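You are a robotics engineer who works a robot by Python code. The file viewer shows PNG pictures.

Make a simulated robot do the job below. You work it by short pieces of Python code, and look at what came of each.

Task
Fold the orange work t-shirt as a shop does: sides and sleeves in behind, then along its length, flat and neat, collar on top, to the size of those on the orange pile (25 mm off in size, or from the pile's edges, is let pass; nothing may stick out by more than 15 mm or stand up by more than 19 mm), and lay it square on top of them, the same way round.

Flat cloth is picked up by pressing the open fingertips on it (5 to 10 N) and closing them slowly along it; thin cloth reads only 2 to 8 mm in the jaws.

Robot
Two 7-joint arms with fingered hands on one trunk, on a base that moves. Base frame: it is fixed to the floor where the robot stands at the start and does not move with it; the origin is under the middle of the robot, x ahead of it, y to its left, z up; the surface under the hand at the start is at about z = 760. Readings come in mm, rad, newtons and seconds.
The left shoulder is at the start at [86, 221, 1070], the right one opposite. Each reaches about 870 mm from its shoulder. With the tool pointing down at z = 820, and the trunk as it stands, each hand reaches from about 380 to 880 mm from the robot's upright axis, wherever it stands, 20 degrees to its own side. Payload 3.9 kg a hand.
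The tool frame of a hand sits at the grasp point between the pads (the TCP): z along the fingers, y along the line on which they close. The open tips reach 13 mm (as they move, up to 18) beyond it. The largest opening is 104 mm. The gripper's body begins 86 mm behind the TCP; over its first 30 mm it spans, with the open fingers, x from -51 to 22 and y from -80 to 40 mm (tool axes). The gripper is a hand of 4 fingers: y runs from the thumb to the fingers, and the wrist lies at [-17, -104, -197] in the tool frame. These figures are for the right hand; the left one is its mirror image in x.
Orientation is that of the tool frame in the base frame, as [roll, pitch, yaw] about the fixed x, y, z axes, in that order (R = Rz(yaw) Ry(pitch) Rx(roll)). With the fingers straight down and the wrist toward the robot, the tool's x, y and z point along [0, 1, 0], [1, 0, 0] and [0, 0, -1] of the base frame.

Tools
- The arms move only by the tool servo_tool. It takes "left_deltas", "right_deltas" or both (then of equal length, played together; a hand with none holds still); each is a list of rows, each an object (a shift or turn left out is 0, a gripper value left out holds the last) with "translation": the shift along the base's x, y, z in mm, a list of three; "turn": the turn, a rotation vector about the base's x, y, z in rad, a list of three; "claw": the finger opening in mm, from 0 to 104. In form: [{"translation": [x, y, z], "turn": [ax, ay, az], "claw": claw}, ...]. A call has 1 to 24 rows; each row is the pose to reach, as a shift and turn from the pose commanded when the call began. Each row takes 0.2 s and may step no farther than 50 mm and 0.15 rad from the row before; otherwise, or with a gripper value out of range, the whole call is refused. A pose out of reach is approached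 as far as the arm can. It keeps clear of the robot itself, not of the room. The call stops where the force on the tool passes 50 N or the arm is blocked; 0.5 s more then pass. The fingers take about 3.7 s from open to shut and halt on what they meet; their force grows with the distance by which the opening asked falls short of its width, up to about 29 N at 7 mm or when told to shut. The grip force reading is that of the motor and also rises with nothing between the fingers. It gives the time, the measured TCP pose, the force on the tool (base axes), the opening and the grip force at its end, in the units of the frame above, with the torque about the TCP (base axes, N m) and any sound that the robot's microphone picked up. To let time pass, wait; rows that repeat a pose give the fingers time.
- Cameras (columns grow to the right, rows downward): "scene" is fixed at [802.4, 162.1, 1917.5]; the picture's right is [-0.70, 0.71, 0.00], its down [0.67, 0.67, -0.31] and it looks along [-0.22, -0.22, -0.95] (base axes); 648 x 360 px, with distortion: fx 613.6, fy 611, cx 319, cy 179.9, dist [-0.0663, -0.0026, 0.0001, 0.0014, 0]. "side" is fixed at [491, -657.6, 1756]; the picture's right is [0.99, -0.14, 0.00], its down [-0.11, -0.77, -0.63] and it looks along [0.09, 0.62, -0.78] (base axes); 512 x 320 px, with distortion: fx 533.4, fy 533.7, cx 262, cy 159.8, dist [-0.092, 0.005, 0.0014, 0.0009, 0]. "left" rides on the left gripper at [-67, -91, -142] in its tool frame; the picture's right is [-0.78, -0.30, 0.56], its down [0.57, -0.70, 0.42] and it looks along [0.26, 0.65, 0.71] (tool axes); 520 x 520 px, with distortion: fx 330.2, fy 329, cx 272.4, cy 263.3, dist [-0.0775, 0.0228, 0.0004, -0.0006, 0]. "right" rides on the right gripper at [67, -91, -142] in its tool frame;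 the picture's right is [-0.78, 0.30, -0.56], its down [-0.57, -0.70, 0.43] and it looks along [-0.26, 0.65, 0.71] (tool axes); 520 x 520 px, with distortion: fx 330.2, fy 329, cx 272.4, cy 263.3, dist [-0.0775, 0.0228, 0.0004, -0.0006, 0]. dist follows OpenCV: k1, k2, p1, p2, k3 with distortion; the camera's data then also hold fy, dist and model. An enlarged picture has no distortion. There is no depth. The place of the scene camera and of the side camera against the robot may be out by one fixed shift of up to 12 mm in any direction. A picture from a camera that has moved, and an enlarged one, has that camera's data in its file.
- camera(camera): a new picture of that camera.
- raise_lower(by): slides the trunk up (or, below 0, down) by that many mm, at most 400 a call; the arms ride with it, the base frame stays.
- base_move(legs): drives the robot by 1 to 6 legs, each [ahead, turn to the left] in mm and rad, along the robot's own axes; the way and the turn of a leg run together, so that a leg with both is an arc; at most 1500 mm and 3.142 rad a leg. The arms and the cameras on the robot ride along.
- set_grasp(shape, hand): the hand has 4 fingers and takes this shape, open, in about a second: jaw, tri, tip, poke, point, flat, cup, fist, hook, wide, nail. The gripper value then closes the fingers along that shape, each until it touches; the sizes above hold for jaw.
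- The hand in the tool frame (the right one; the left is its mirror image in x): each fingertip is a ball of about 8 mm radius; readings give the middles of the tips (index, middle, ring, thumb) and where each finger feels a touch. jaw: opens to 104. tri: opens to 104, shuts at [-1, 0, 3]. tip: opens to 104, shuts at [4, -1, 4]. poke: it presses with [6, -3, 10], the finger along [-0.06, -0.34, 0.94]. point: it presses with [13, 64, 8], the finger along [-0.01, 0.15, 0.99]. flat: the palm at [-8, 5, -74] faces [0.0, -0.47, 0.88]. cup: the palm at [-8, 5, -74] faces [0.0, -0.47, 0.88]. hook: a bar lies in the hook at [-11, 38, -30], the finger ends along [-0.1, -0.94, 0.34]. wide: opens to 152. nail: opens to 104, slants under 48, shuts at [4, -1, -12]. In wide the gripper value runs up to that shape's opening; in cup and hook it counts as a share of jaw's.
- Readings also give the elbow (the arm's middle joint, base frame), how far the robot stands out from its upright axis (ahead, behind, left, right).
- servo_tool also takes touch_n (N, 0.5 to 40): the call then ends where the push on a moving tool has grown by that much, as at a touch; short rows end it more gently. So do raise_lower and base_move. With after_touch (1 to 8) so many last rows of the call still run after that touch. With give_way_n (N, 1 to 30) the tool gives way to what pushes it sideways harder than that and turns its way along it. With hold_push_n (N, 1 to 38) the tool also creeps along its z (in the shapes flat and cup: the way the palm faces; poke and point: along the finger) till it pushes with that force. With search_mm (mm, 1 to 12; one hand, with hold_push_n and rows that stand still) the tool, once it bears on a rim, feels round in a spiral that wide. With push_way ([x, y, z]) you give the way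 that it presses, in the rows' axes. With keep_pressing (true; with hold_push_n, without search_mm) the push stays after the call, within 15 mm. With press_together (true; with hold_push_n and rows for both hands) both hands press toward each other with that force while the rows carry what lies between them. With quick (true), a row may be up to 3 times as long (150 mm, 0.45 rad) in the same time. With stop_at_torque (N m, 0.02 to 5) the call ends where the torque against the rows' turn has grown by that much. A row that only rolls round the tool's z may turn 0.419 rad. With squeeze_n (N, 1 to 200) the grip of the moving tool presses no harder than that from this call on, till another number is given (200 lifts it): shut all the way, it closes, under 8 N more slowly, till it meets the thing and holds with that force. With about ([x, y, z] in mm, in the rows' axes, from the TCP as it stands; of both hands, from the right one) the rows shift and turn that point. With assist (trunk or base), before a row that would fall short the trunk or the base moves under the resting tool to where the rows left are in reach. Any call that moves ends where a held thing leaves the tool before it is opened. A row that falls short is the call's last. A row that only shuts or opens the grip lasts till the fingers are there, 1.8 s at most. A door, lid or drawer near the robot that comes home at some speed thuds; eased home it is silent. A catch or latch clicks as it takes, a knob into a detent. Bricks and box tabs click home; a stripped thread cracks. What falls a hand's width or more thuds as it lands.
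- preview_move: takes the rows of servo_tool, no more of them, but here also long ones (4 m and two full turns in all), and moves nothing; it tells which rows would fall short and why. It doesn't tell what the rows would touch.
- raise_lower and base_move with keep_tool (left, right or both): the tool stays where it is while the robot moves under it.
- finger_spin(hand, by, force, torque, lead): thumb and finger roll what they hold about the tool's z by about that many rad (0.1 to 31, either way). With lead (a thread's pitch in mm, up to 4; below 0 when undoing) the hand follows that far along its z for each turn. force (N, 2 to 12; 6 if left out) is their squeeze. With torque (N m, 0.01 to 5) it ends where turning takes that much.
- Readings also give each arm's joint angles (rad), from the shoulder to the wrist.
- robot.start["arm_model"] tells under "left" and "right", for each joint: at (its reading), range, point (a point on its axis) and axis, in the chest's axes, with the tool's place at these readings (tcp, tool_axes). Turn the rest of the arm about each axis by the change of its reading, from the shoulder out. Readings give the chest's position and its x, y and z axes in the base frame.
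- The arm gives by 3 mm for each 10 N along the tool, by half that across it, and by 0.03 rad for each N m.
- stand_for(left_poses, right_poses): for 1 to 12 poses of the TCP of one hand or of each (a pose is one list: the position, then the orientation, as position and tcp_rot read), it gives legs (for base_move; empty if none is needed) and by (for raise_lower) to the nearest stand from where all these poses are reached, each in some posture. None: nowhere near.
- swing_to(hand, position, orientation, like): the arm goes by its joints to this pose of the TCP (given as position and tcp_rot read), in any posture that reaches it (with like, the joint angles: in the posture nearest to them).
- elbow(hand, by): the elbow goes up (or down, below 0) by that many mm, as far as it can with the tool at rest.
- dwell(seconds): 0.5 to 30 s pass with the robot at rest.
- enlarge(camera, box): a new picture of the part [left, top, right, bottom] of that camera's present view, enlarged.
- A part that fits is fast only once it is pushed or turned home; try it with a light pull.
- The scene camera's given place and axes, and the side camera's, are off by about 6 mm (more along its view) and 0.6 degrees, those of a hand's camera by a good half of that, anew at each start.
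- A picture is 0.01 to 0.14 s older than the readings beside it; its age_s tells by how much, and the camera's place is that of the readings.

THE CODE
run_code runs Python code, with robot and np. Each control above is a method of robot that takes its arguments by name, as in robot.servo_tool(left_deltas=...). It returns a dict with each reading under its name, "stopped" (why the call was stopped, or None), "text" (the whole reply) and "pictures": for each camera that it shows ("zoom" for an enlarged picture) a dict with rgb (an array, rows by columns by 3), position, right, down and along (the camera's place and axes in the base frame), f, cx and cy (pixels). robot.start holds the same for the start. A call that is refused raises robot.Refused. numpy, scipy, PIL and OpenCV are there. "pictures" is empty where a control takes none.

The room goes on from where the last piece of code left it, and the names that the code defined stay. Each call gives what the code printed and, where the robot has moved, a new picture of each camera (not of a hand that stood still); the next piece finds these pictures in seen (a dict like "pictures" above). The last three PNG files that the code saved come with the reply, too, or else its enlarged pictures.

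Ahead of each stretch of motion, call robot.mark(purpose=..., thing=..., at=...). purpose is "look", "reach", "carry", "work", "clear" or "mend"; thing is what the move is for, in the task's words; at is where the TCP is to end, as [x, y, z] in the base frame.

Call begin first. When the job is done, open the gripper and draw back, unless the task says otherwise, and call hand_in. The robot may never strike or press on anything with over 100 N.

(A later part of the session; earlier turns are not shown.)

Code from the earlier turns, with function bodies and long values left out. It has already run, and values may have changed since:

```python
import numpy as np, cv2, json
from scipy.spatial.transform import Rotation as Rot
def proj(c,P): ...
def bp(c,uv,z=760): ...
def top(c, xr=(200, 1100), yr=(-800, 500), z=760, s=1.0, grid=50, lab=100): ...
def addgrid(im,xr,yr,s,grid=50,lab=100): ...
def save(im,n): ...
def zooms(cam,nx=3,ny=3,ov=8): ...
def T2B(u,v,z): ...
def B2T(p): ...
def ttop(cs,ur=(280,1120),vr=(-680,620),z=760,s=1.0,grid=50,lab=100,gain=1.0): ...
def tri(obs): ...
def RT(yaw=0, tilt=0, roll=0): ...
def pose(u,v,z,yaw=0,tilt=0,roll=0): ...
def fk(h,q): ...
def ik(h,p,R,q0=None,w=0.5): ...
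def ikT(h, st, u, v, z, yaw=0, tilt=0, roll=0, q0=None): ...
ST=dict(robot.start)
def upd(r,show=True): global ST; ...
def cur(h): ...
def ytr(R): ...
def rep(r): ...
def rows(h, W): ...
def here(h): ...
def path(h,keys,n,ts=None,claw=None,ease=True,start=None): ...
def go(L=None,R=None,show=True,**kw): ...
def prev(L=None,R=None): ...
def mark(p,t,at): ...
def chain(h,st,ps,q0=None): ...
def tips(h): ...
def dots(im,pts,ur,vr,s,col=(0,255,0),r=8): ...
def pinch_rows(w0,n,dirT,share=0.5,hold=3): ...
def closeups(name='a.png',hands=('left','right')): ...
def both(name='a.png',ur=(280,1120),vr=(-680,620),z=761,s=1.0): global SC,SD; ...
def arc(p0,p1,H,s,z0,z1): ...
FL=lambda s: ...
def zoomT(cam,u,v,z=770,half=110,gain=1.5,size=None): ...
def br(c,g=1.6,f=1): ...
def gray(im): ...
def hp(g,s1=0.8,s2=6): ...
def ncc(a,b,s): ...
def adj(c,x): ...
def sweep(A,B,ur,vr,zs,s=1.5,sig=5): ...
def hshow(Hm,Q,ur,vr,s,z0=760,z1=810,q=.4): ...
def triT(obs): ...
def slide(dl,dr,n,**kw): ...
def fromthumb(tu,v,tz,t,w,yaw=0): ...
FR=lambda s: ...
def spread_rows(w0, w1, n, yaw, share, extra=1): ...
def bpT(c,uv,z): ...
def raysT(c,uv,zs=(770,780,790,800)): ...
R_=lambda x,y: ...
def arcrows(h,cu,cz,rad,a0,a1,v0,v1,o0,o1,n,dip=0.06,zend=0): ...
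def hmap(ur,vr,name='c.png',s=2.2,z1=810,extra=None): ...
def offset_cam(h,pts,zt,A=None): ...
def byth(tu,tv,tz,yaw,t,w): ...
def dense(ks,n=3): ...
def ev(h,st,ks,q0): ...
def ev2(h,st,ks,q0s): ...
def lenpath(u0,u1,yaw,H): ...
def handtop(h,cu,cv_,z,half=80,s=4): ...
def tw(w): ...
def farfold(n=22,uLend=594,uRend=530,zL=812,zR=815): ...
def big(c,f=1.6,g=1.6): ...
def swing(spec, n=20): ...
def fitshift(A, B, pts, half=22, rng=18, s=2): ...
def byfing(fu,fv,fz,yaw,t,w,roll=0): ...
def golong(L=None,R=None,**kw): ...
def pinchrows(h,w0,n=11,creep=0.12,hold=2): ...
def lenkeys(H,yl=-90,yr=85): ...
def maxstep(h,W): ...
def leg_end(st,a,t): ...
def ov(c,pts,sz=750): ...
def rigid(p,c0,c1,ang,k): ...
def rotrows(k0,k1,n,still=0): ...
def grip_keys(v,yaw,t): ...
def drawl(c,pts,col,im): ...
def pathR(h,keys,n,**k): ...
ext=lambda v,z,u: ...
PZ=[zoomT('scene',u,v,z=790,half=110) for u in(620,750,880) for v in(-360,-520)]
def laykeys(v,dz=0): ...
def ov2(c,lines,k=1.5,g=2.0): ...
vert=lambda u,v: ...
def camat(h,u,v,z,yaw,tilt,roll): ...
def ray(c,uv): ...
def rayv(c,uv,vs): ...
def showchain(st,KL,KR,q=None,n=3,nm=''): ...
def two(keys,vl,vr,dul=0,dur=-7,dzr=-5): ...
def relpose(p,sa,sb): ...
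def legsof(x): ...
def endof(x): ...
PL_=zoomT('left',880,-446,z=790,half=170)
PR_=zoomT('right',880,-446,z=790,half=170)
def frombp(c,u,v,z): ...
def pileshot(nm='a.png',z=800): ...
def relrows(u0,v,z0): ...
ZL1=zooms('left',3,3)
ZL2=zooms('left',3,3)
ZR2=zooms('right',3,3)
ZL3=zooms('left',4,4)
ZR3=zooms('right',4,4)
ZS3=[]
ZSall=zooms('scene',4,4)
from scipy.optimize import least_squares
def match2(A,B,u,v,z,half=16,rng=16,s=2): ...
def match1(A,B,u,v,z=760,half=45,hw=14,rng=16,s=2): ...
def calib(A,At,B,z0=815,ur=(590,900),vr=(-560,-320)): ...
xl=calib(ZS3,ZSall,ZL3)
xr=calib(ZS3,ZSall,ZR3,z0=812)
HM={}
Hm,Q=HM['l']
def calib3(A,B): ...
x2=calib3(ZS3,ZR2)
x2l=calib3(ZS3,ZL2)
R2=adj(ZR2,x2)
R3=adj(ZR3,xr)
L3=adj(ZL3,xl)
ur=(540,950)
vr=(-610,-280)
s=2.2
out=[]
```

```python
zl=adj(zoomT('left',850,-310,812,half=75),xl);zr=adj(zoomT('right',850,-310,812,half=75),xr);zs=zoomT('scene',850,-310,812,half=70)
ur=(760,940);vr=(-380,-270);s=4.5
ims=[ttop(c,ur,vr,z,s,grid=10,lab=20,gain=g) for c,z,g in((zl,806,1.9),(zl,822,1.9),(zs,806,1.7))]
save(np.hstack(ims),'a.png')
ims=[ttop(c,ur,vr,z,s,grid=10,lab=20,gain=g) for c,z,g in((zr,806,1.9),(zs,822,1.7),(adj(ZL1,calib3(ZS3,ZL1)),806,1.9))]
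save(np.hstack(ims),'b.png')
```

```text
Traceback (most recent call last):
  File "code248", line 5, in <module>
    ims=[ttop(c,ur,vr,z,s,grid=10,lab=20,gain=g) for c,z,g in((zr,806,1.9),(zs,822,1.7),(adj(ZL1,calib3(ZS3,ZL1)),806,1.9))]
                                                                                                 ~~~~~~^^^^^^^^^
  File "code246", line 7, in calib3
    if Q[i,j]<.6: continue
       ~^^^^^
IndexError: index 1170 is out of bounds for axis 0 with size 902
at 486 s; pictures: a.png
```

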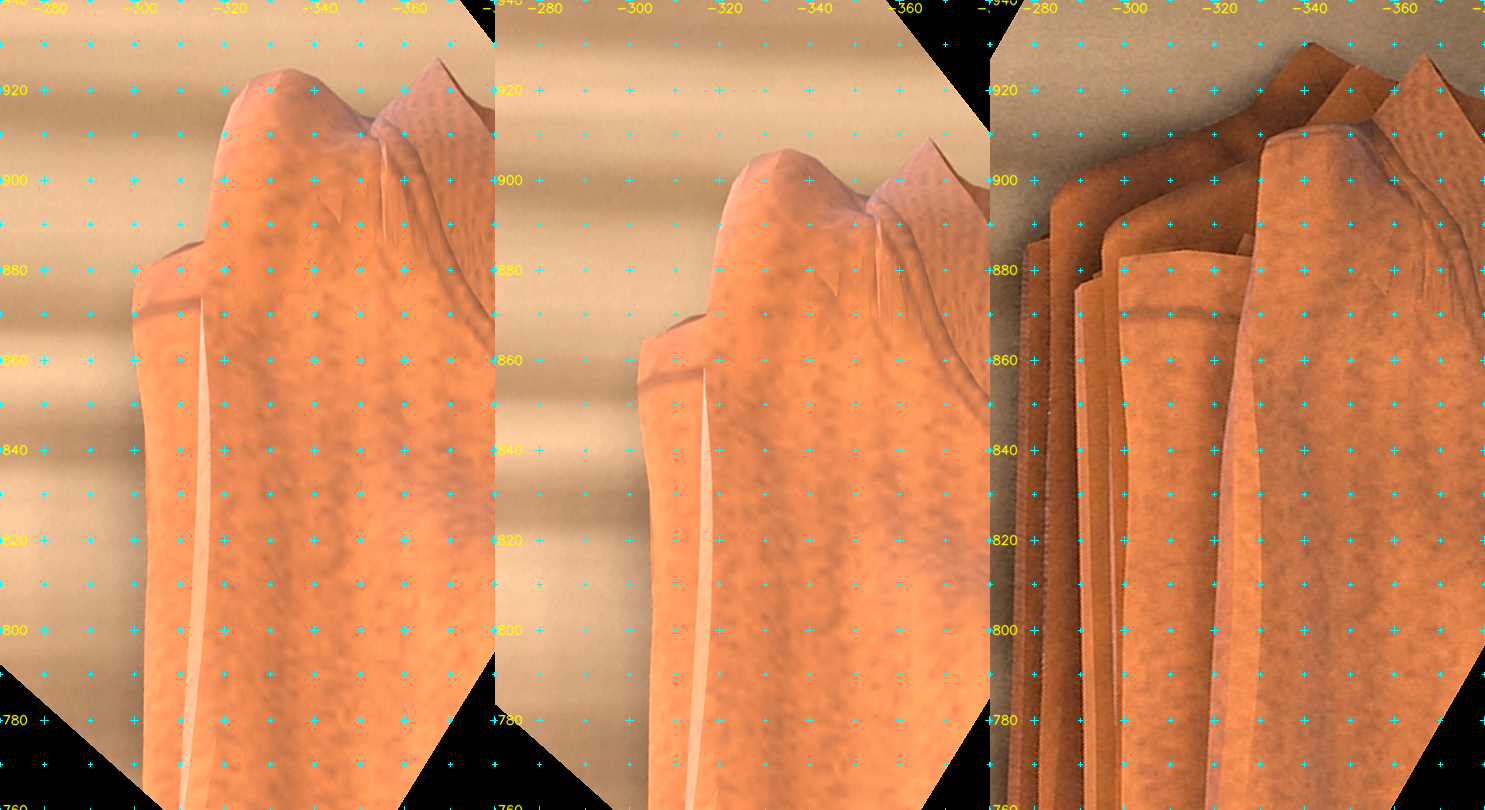

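```python
st1=leg_end((-85.,-204.5,-9.2,1335.5),325,0.)
print(st1)
p0=relpose(tuple(here('left')),(-85.,-204.5,-9.2,1335.5),st1)
K=[p0,byth(872,-322,900,0,4,58)[:6],byth(872,-322,850,0,14,58)[:6],byth(872,-322,820,0,14,58)[:6],byth(872,-310,820,0,14,58)[:6]]
print(np.round(K,0))
o=chain('left',st1,dense(K,3))
print([round(x[0],1) for x in o],[round(float(x[1]),2) for x in o],np.round(o[-1][2],2),np.round(o[-1][3]))
```

```text
(np.float64(235.81928614872106), np.float64(-256.46138599984636), np.float64(-9.2), 1335.5)
[[ 885. -325. 1007.    0.  -17.    0.]
 [ 910. -322.  906.    0.    4.    0.]
 [ 908. -322.  862.    0.   14.    0.]
 [ 908. -322.  832.    0.   14.    0.]
 [ 908. -310.  832.    0.   14.    0.]]
[np.float64(0.0), np.float64(0.0), np.float64(0.0), np.float64(0.0), np.float64(0.0), np.float64(0.0), np.float64(0.0), np.float64(0.0), np.float64(0.0), np.float64(0.0), np.float64(0.0), np.float64(0.0), np.float64(0.0)] [0.5, 0.63, 0.74, 0.72, 0.71, 0.7, 0.69, 0.67, 0.65, 0.63, 0.64, 0.66, 0.67] [ 0.67  0.27 -1.16  0.96 -0.24 -0.86  1.63] [[ 329. -116. 1336.]
 [ 353.  -51. 1340.]
 [ 409.  -42. 1274.]
 [ 543.  -52. 1120.]
 [ 609. -115. 1053.]
 [ 759. -293.  998.]
 [ 802. -293.  963.]]
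at 486 s; pictures: none, as the robot has not moved
```

```python
tgt=byth(872,-321,846,0,14,58)
mark('reach','left shoulder of the folded orange t-shirt',tgt)
r=upd(robot.base_move(legs=[[325,0.0]]),False)
L=path('left',[byth(868,-321,905,0,4,58),tgt],14,ts=[.62,1])
print(maxstep('left',L))
r=prev(L)
if 'every row is in reach' in r['text']:
    r=go(L)
    print(tips('left'),B2T(ST['right_elbow']))
    zs=zoomT('scene',865,-325,820,half=70);zl=zoomT('left',870,-321,830,half=60)
    save(np.clip(zs['rgb']*1.7,0,255).astype(np.uint8),'a.png');save(np.clip(zl['rgb']*1.9,0,255).astype(np.uint8),'b.png')
```

```text
(np.float64(14.518927491409432), 0.04972096204086641)
every row is in reach
left fingertips at the last pose, as now bent (base frame): [[826.0, -570.0, 862.0], [832.0, -550.0, 862.0], [837.0, -528.0, 866.0], [758.0, -541.0, 845.0]]
t 491.6 stopped: None
  left T [ 910.  -322.1  856.2] ytr [ 0.1 13.8 -0. ] F [-0.8 -0.1  0.1] w 58.7 g 0.0 q [ 0.7   0.26 -1.13  1.   -0.19 -0.9   1.56]
  right T [ 873.5 -526.1 1004.7] ytr [ -0.2 -16.6   0. ] F [ 0.1 -0.7 -0.2] w 58.0 g 0.0 q [ 0.75  0.26 -0.32  1.23  0.4  -1.5   0.27]
  base [ 227.3 -256.5] -9.0 chest z 1335.6
   left joints allow a turn about the tool's z of [1.745, -0.873]
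[[ 947.21511285 -331.59646448  860.47549757]
 [ 948.21753924 -311.19416885  861.65933653]
 [ 946.5587134  -288.9978274   865.28020978]
 [ 874.28774887 -322.05972836  844.13290757]] [ 487.11855917 -560.32179086 1150.9       ]
at 492 s; pictures: scene, right, left, side, a.png, b.png
```

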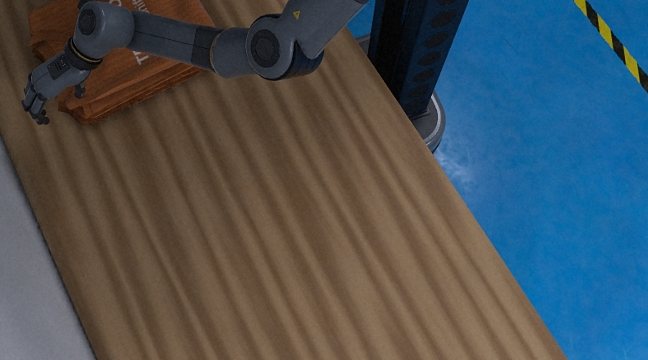

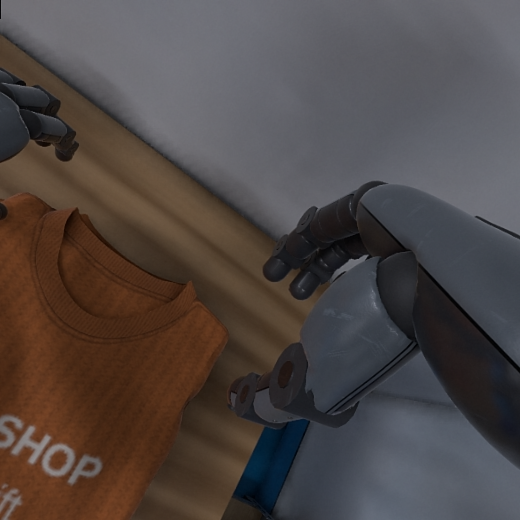

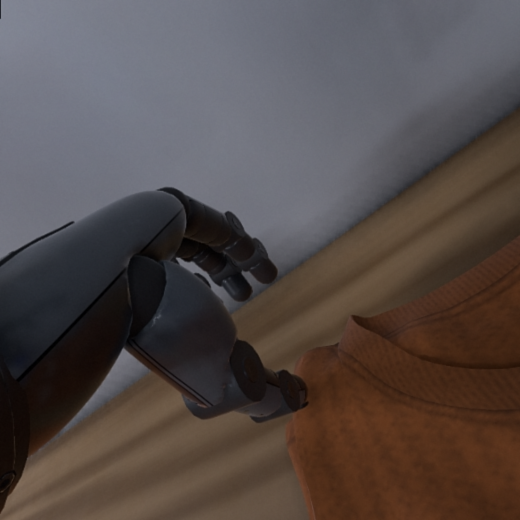

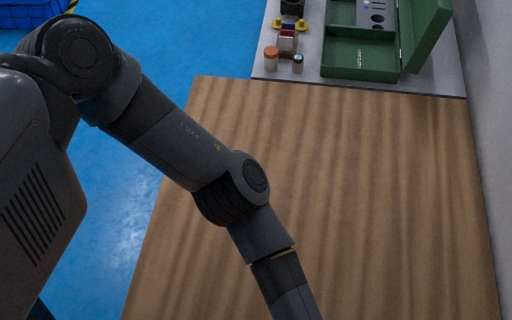

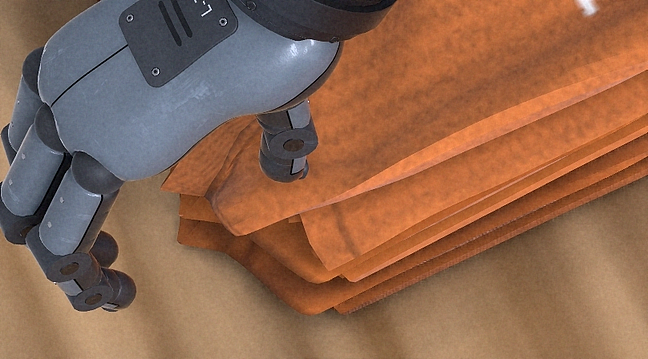

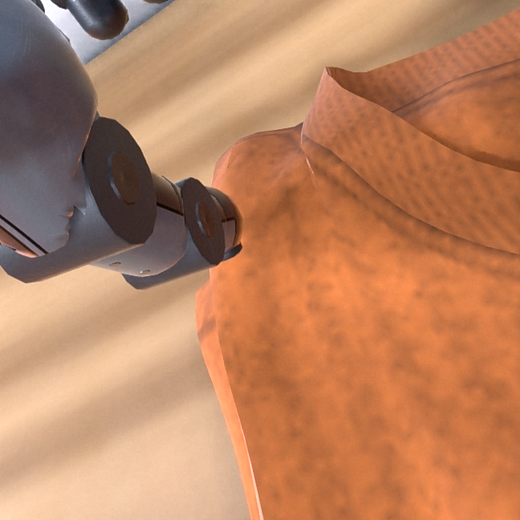

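```python
ur=(540,950);vr=(-610,-280);s=2.2;Hm,Q=HM['l']
ZL4=zooms('left',3,3)
def calib4(A,B,us,vs):
    C=[]
    for u in us:
        for v in vs:
            i,j=int((ur[1]-u)*s),int((vr[1]-v)*s)
            if Q[i,j]<.55: continue
            m=match2(A,B,u,v,Hm[i,j],half=10,rng=20)
            if m and m[0]>.5: C.append((u,v,Hm[i,j],m[1],m[2]))
    C=np.array(C);md=np.median(C[:,3:],axis=0);C=C[np.linalg.norm(C[:,3:]-md,axis=1)<5]
    pb=np.array(B[0]['position']);d=T2B(C[:,0]+C[:,3],C[:,1]+C[:,4],C[:,2])-pb
    def res(x):
        p=pb+x[:3];d2=d@Rot.from_rotvec(x[3:]).as_matrix().T;q=B2T(p+d2*((C[:,2]-p[2])/d2[:,2])[:,None])
        return np.r_[(q[:,:2]-C[:,:2]).ravel()/.6,x[:3]/10,x[3:]/.008]
    o=least_squares(res,np.zeros(6),loss='soft_l1',x_scale=[1,1,1,.002,.002,.002]);print(len(C),md,np.round(B2T(o.x[:3]),1),np.round(np.degrees(o.x[3:]),2),np.median(abs(res(o.x)[:-6]))*.6)
    return o.x
x4=calib4(ZS3,ZL4,range(800,905,8),range(-480,-322,8))
print(triT([(zs,(281,163)),(adj(zl,x4),(212,222))]))
for z in (835,840,845,850,855): print(z,bpT(zs,(281,163),z),bpT(adj(zl,x4),(212,222),z))
print(proj(zl,T2B(*tips('left')[3])),proj(zs,T2B(*tips('left')[3])))
REF=[zoomT('scene',850,-320,815,half=80)]
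```

```text
68 [ 5. 14.] [ -5.9 -14.3   1.5] [-0.04  0.05 -0.16] 0.23919022429271308
(array([ 875.7, -331. ,  839.5]), [array([0.4, 0. ]), array([-0.1, -0.8])])
835 [ 876.5 -334.   835. ] [ 878.7 -328.5  835. ]
840 [ 875.8 -330.8  840. ] [ 875.2 -331.2  840. ]
845 [ 875.2 -327.6  845. ] [ 871.7 -333.9  845. ]
850 [ 874.5 -324.3  850. ] [ 868.3 -336.6  850. ]
855 [ 873.8 -321.1  855. ] [ 864.8 -339.3  855. ]
[223.14461363 227.79639454] [289.25088108 173.904534  ]
at 492 s; pictures: 2573_zoom.png, 2574_zoom.png, 2575_zoom.png
```

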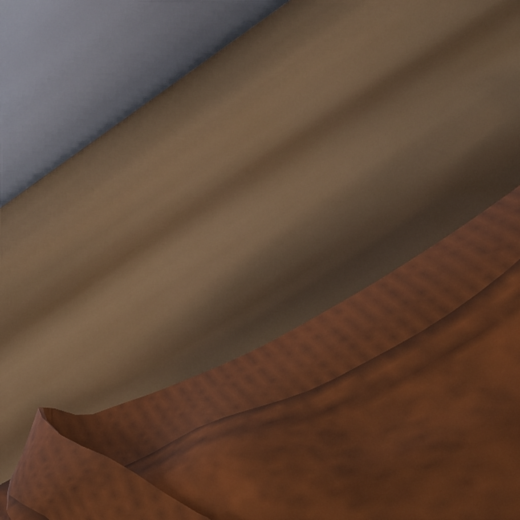

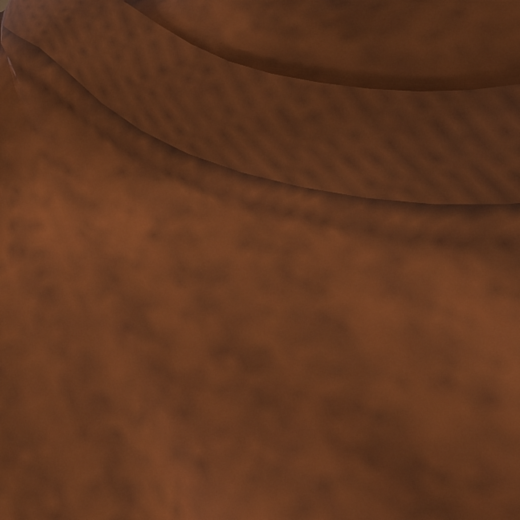

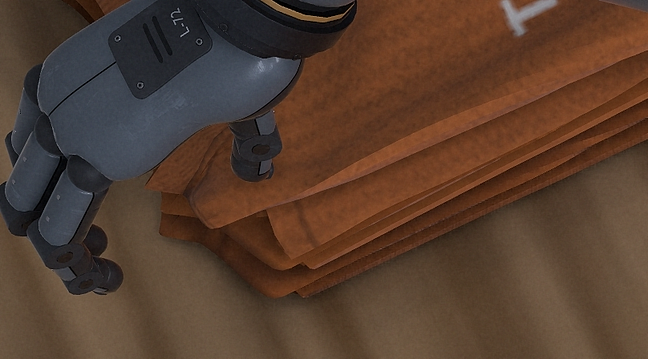

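```python
h0=here('left').copy()
dz=[3,6,9,11,12.5,13.7,14.8,15.8,16.7,17.5]
L=[(h0[0]-2*min(1,d/9),h0[1]-1*min(1,d/9),h0[2]-d,0,14,0,None) for d in dz]
r=go(L,touch_n=0.9)
print([k for k in r if 'touch' in k],r.get('left_touch'),ST['left_fingertips'],tips('left')[3])
def cornershot():
    zs=zoomT('scene',850,-320,815,half=80);zl=zoomT('left',872,-318,822,half=60)
    save(np.clip(np.vstack([REF[0]['rgb'],zs['rgb']])*1.7,0,255).astype(np.uint8),'a.png');save(np.clip(zl['rgb']*1.9,0,255).astype(np.uint8),'b.png')
    return zs,zl
zs,zl=cornershot()
```

```text
t 493.9 stopped: None
  left T [ 907.6 -322.4  838.9] ytr [ 0.1 13.8 -0. ] F [-0.8  0.1  0.1] w 58.7 g 0.1 q [ 0.69  0.23 -1.14  0.92 -0.22 -0.86  1.6 ]
  right T [ 873.5 -526.2 1004.7] ytr [ -0.2 -16.6   0. ] F [ 0.2 -0.8 -0.2] w 58.0 g 0.0 q [ 0.75  0.26 -0.32  1.23  0.4  -1.5   0.27]
  base [ 227.3 -256.5] -9.0 chest z 1335.5
   left joints allow a turn about the tool's z of [1.571, -0.698]
[] None [[-9.6, 37.1, 4.7], [10.8, 38.4, 3.8], [33.0, 37.7, -0.1], [0.1, -37.6, 3.2]] [ 871.89364915 -322.40365645  826.83290757]
at 494 s; pictures: scene, left, side, a.png, b.png
```

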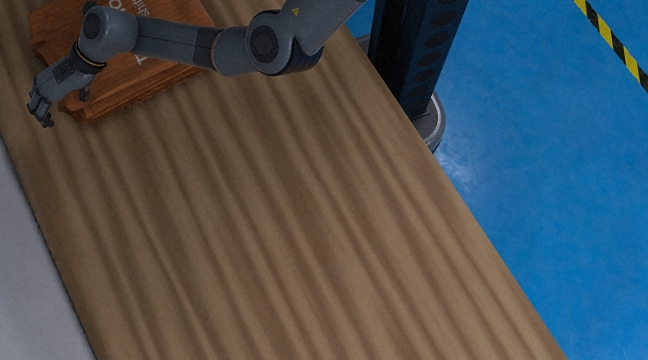

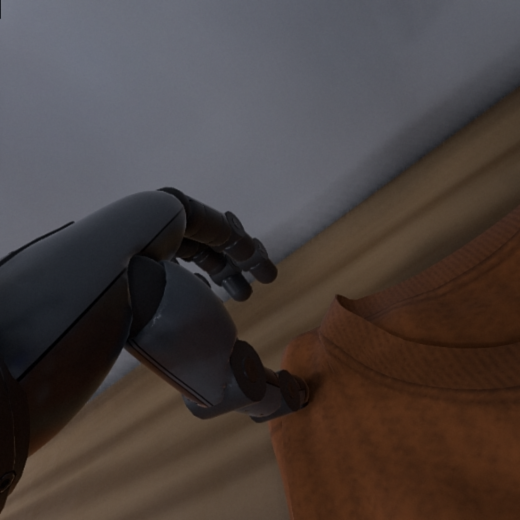

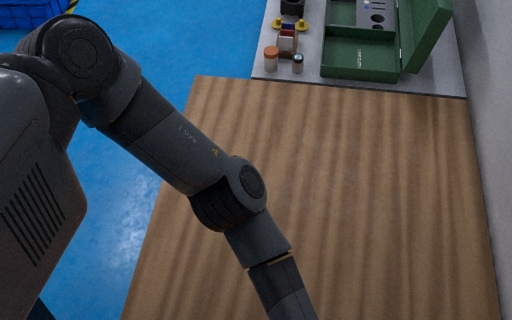

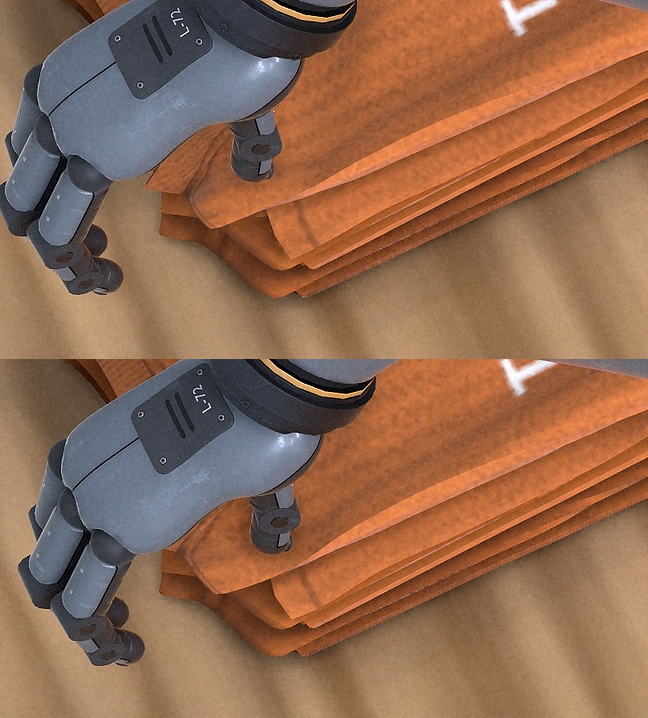

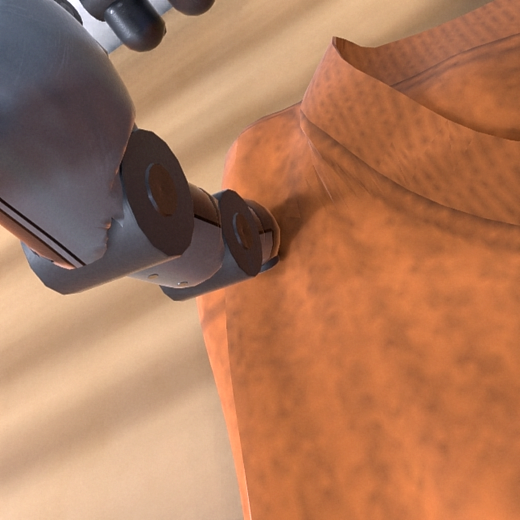

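```python
h1=here('left').copy()
mark('work','square the left shoulder of the folded orange t-shirt over its hem',(h1[0],h1[1]+10,h1[2]-1.5))
L=[(h1[0]-.1*dv,h1[1]+dv,h1[2]-d,0,14,0,None) for dv,d in [(0.3,1),(1.3,1.6),(2.8,1.6),(4.3,1.6),(5.5,1.6),(6.2,1.6)]]
r=go(L,touch_n=2.5)
print(r.get('left_touch'),tips('left')[3])
zs,zl=cornershot()
u_,v_=(780,940),(-380,-270)
save(np.hstack([ttop(c,u_,v_,812,4.5,grid=10,lab=20,gain=1.7) for c in (REF[0],zs)]),'c.png')
```

```text
t 495.4 stopped: None
  left T [ 908.  -316.2  837.4] ytr [-0.3 14.2 -0.3] F [-0.8 -0.4  0.7] w 58.7 g 0.1 q [ 0.68  0.25 -1.14  0.94 -0.24 -0.84  1.61]
  right T [ 873.5 -526.3 1004.6] ytr [ -0.2 -16.6   0. ] F [ 0.1 -0.7 -0.2] w 58.0 g 0.0 q [ 0.75  0.26 -0.32  1.23  0.4  -1.5   0.27]
  base [ 227.3 -256.5] -9.0 chest z 1335.5
   left joints allow a turn about the tool's z of [1.571, -0.698]
None [ 872.35246715 -315.92539688  825.08257762]
at 495 s; pictures: scene, left, side, a.png, b.png, c.png
```

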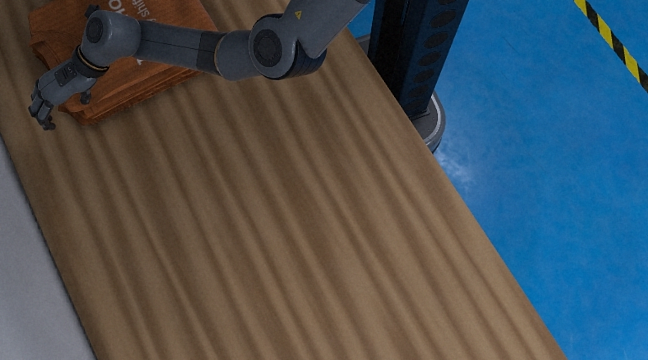

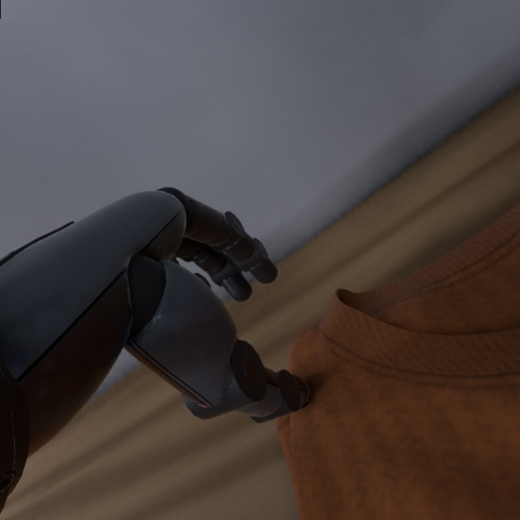

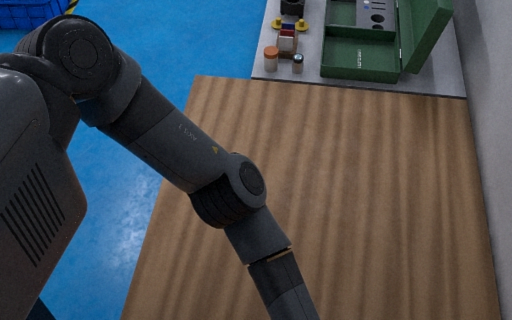

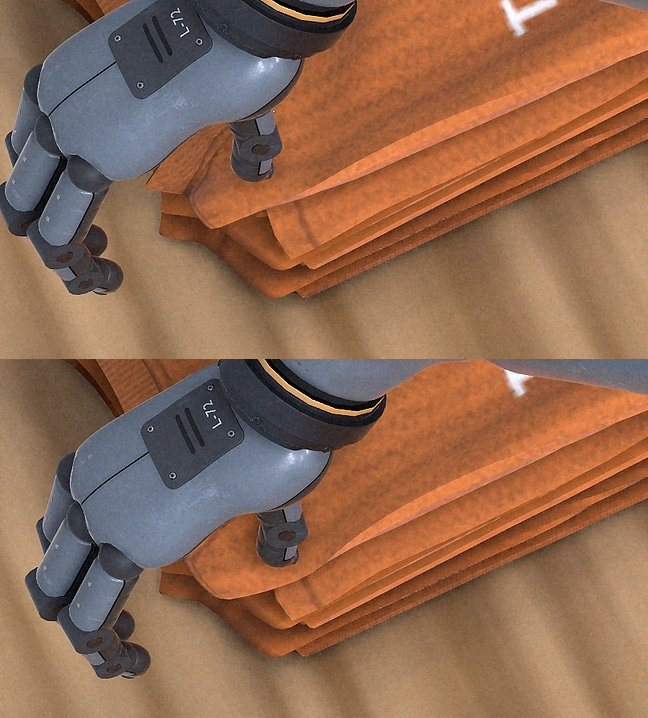

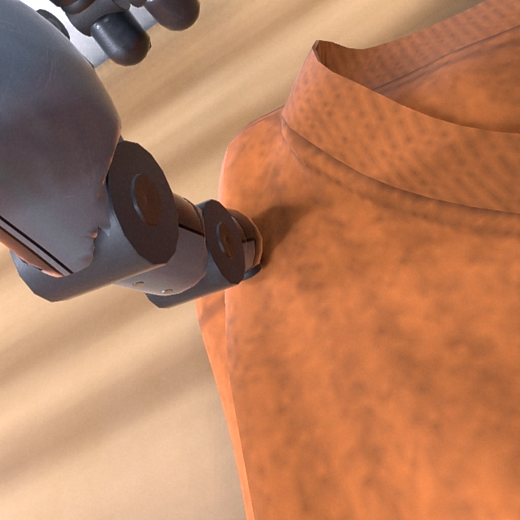

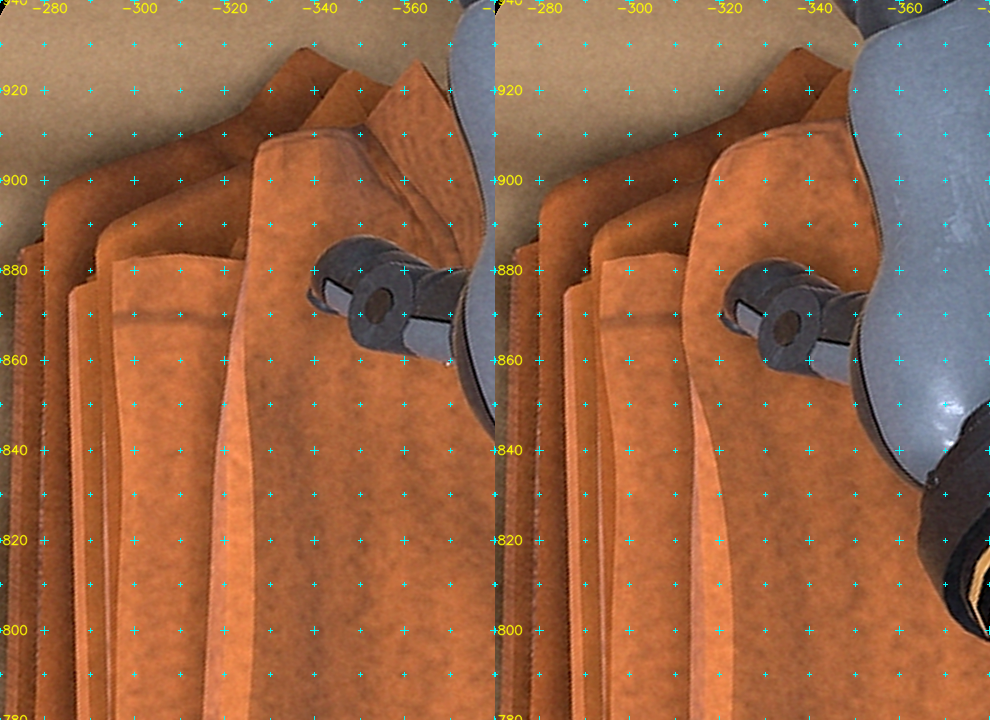

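```python
h2=here('left').copy()
L=[(h2[0]-.15*dv,h2[1]+dv,h2[2]+d,0,14,0,None) for dv,d in [(1.2,0),(2.8,0),(4.2,0),(5.3,0.3),(5.9,1.5),(6.2,4),(6.3,8),(6.3,14),(6.3,21),(6.3,27),(6.3,30)]]
r=go(L)
print(r.get('left_touch'),tips('left')[3])
zs,zl=cornershot()
u_,v_=(780,940),(-380,-270)
save(np.hstack([ttop(c,u_,v_,812,4.5,grid=10,lab=20,gain=1.7) for c in (REF[0],zs)]),'c.png')
```

```text
t 498.0 stopped: None
  left T [ 907.1 -310.1  868. ] ytr [-0.  14.   0.4] F [-0.9  0.1  0.2] w 58.7 g 0.0 q [ 0.68  0.32 -1.12  1.1  -0.18 -0.94  1.53]
  right T [ 873.5 -526.1 1004.7] ytr [ -0.2 -16.6   0. ] F [ 0.1 -0.8 -0.4] w 58.0 g 0.0 q [ 0.75  0.26 -0.32  1.23  0.4  -1.5   0.27]
  base [ 227.3 -256.5] -9.0 chest z 1335.1
   left joints allow a turn about the tool's z of [1.745, -1.047]
None [ 871.37996374 -309.99522852  855.79098557]
at 498 s; pictures: scene, left, side, a.png, b.png, c.png
```

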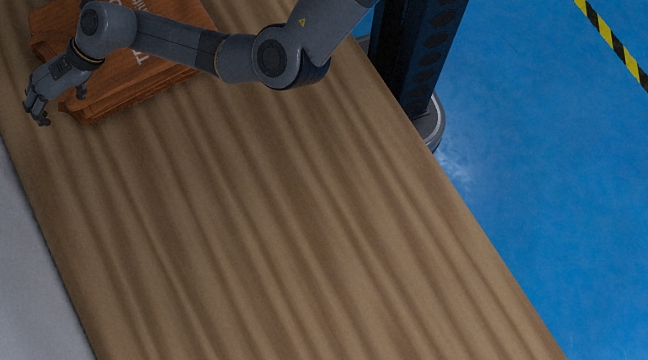

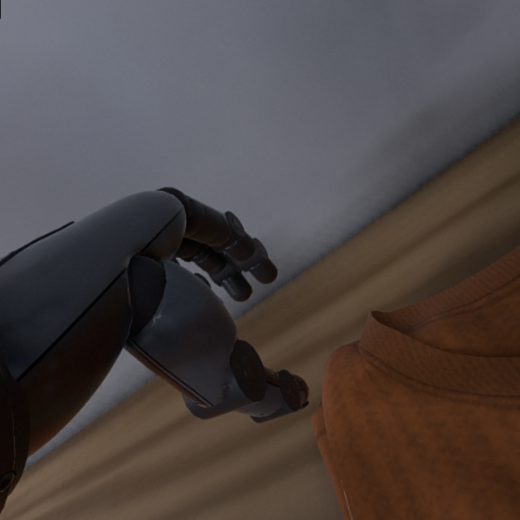

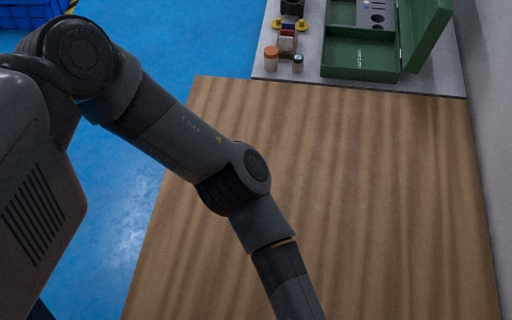

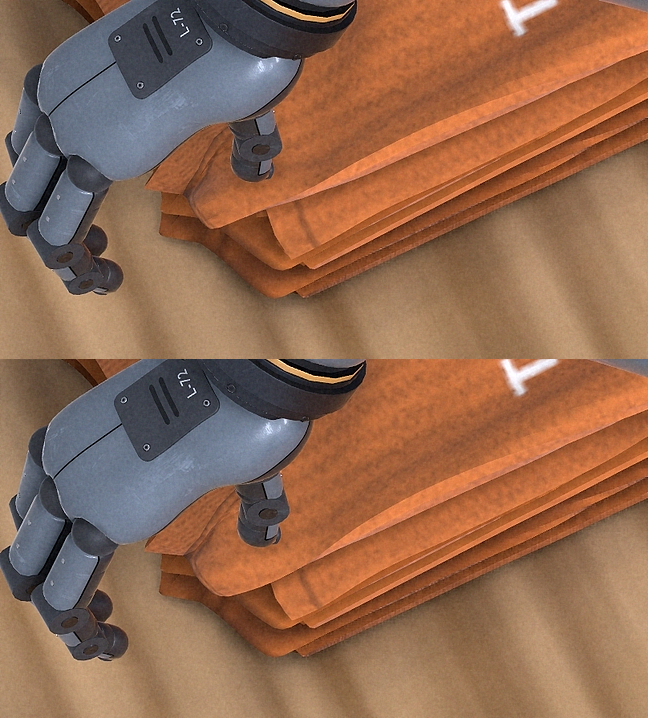

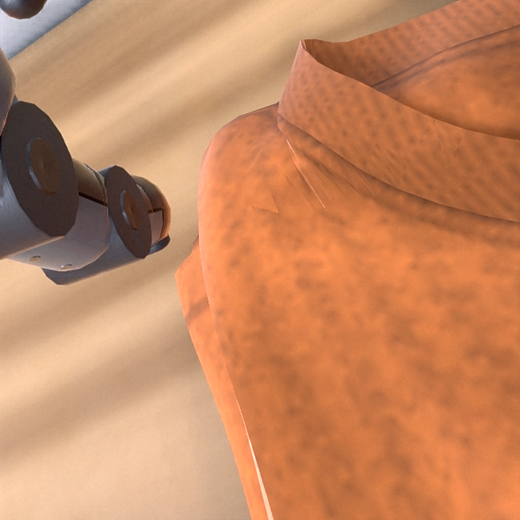

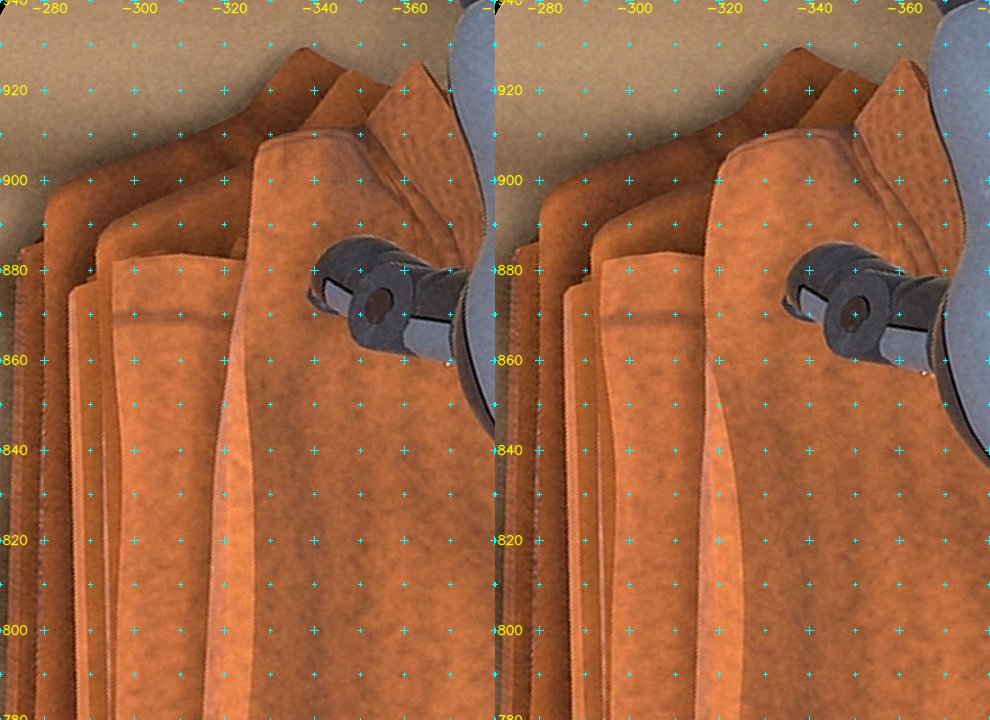

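```python
def edges(zs,zl,x):
    zl=adj(zl,x);u_,v_=(780,920),(-350,-280)
    ims=[ttop(c,u_,v_,z,5.5,grid=10,lab=20,gain=g) for c,z,g in((zl,805,1.9),(zs,805,1.7),(zl,820,1.9),(zs,820,1.7))]
    save(np.hstack(ims),'a.png')
ZL5=zooms('left',3,3)
edges(zoomT('scene',850,-315,812,half=70),ZL5,x4)
```

```text
at 498 s; pictures: a.png
```

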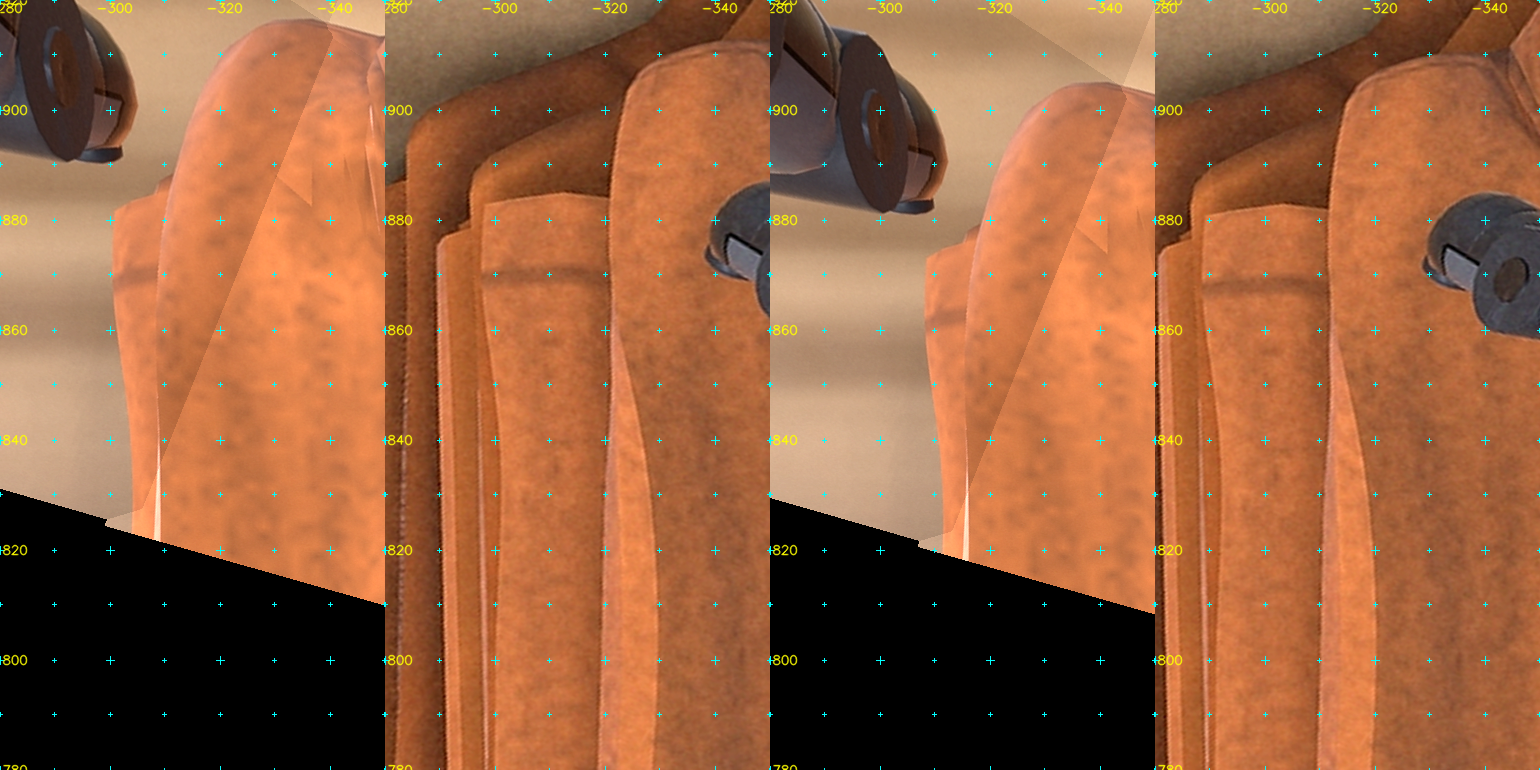

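```python
REF=[zoomT('scene',850,-320,815,half=80)]
ks=[(873,-314,851),(875.5,-319,845),(877,-321.5,839),(877.5,-322,833),(877.5,-322,829.5),(877.5,-322,827),(877.5,-321.7,825.6),(877.3,-320.5,825),(877,-318.5,825),(876.7,-316,825),(876.4,-313.5,825),(876.1,-311,825),(876,-309,825)]
off=np.r_[here('left')[:3]]-np.array(byth(*tips('left')[3],0,14,58)[:3]);print(off)
L=[tuple(np.array(byth(*k,0,14,58)[:3])+off)+(0,14,0,None) for k in ks]
r=go(L,touch_n=2.5)
print(r.get('left_touch'),tips('left')[3])
zs,zl=cornershot()
u_,v_=(780,940),(-380,-270)
save(np.hstack([ttop(c,u_,v_,812,4.5,grid=10,lab=20,gain=1.7) for c in (REF[0],zs)]),'c.png')
```

```text
[-0.43930967 -0.14122539  0.10509522]
t 501.3 stopped: None
  left T [ 911.4 -309.4  836.4] ytr [ 0.2 14.2 -0.3] F [-0.7 -0.1  0.8] w 60.1 g 0.0 q [ 0.68  0.26 -1.14  0.94 -0.23 -0.84  1.61]
  right T [ 873.5 -526.1 1004.7] ytr [ -0.2 -16.6   0. ] F [ 0.1 -0.8 -0.3] w 58.0 g 0.0 q [ 0.75  0.26 -0.32  1.23  0.4  -1.5   0.27]
  base [ 227.3 -256.5] -9.0 chest z 1335.1
   left joints allow a turn about the tool's z of [1.571, -0.698]
None [ 874.40903812 -309.30744293  823.73898288]
at 501 s; pictures: scene, left, side, a.png, b.png, c.png
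```

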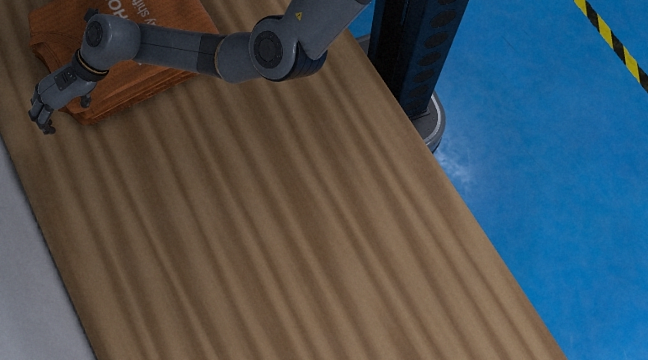

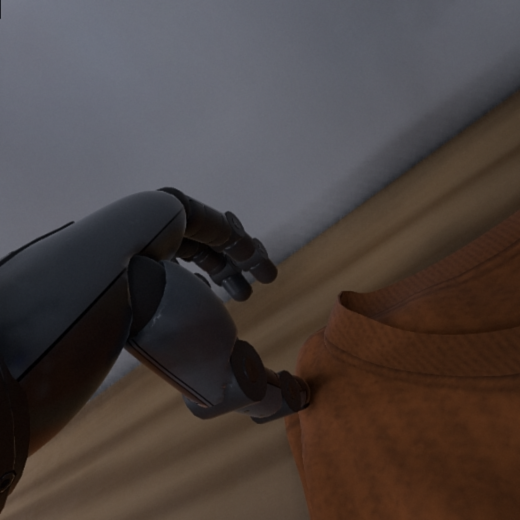

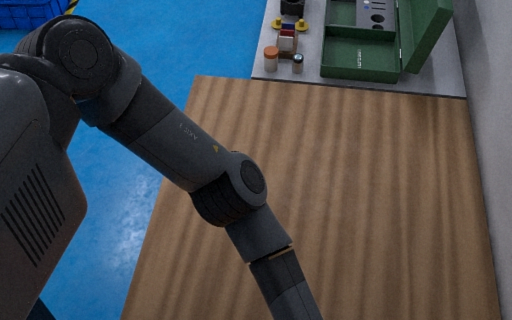

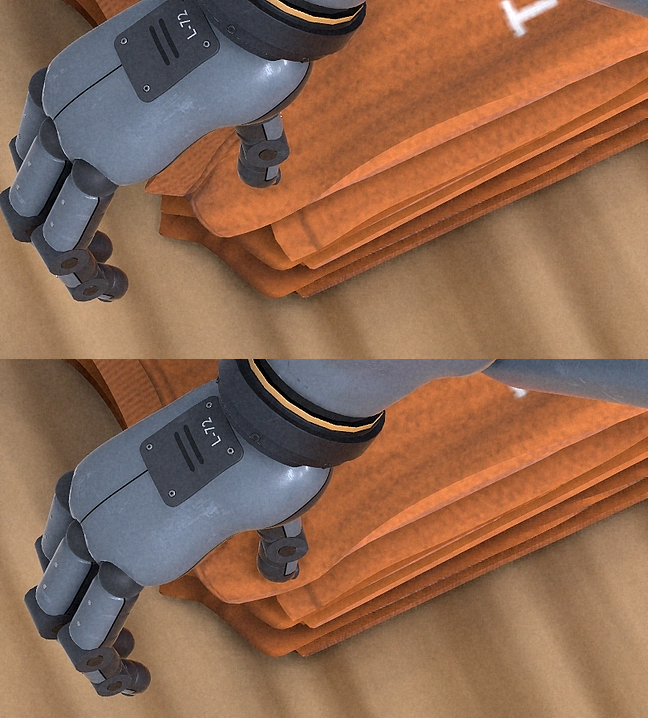

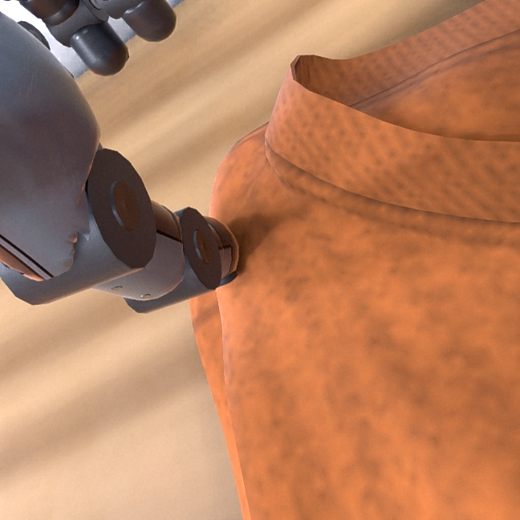

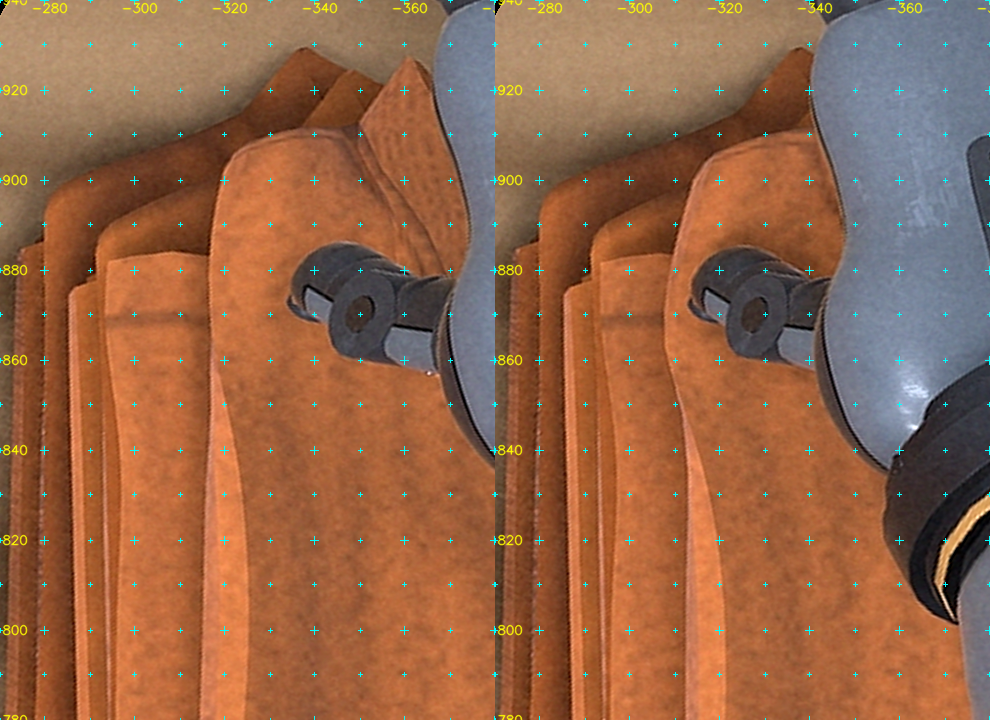

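```python
h2=here('left').copy()
L=[(h2[0]-.1*dv,h2[1]+dv,h2[2]+d,0,14,0,None) for dv,d in [(1.2,-.2),(2.8,-.4),(4.4,-.5),(5.6,-.6),(6.2,-.6)]]
r=go(L,touch_n=2.5)
print(r.get('left_touch'),tips('left')[3])
zs,zl=cornershot()
u_,v_=(780,940),(-380,-270)
save(np.hstack([ttop(c,u_,v_,812,4.5,grid=10,lab=20,gain=1.7) for c in (REF[0],zs)]),'c.png')
```

```text
t 502.8 stopped: None
  left T [ 911.3 -303.   836.1] ytr [ 0.2 13.7  0. ] F [-0.8  0.2  0.1] w 60.1 g 0.0 q [ 0.67  0.27 -1.13  0.96 -0.22 -0.84  1.59]
  right T [ 873.5 -526.2 1004.7] ytr [ -0.2 -16.6   0. ] F [ 0.1 -0.8 -0.3] w 58.0 g 0.1 q [ 0.75  0.26 -0.32  1.23  0.4  -1.5   0.27]
  base [ 227.3 -256.5] -9.0 chest z 1335.1
   left joints allow a turn about the tool's z of [1.571, -0.873]
None [ 874.21598181 -302.8790382   823.7364384 ]
at 503 s; pictures: scene, left, side, a.png, b.png, c.png
```

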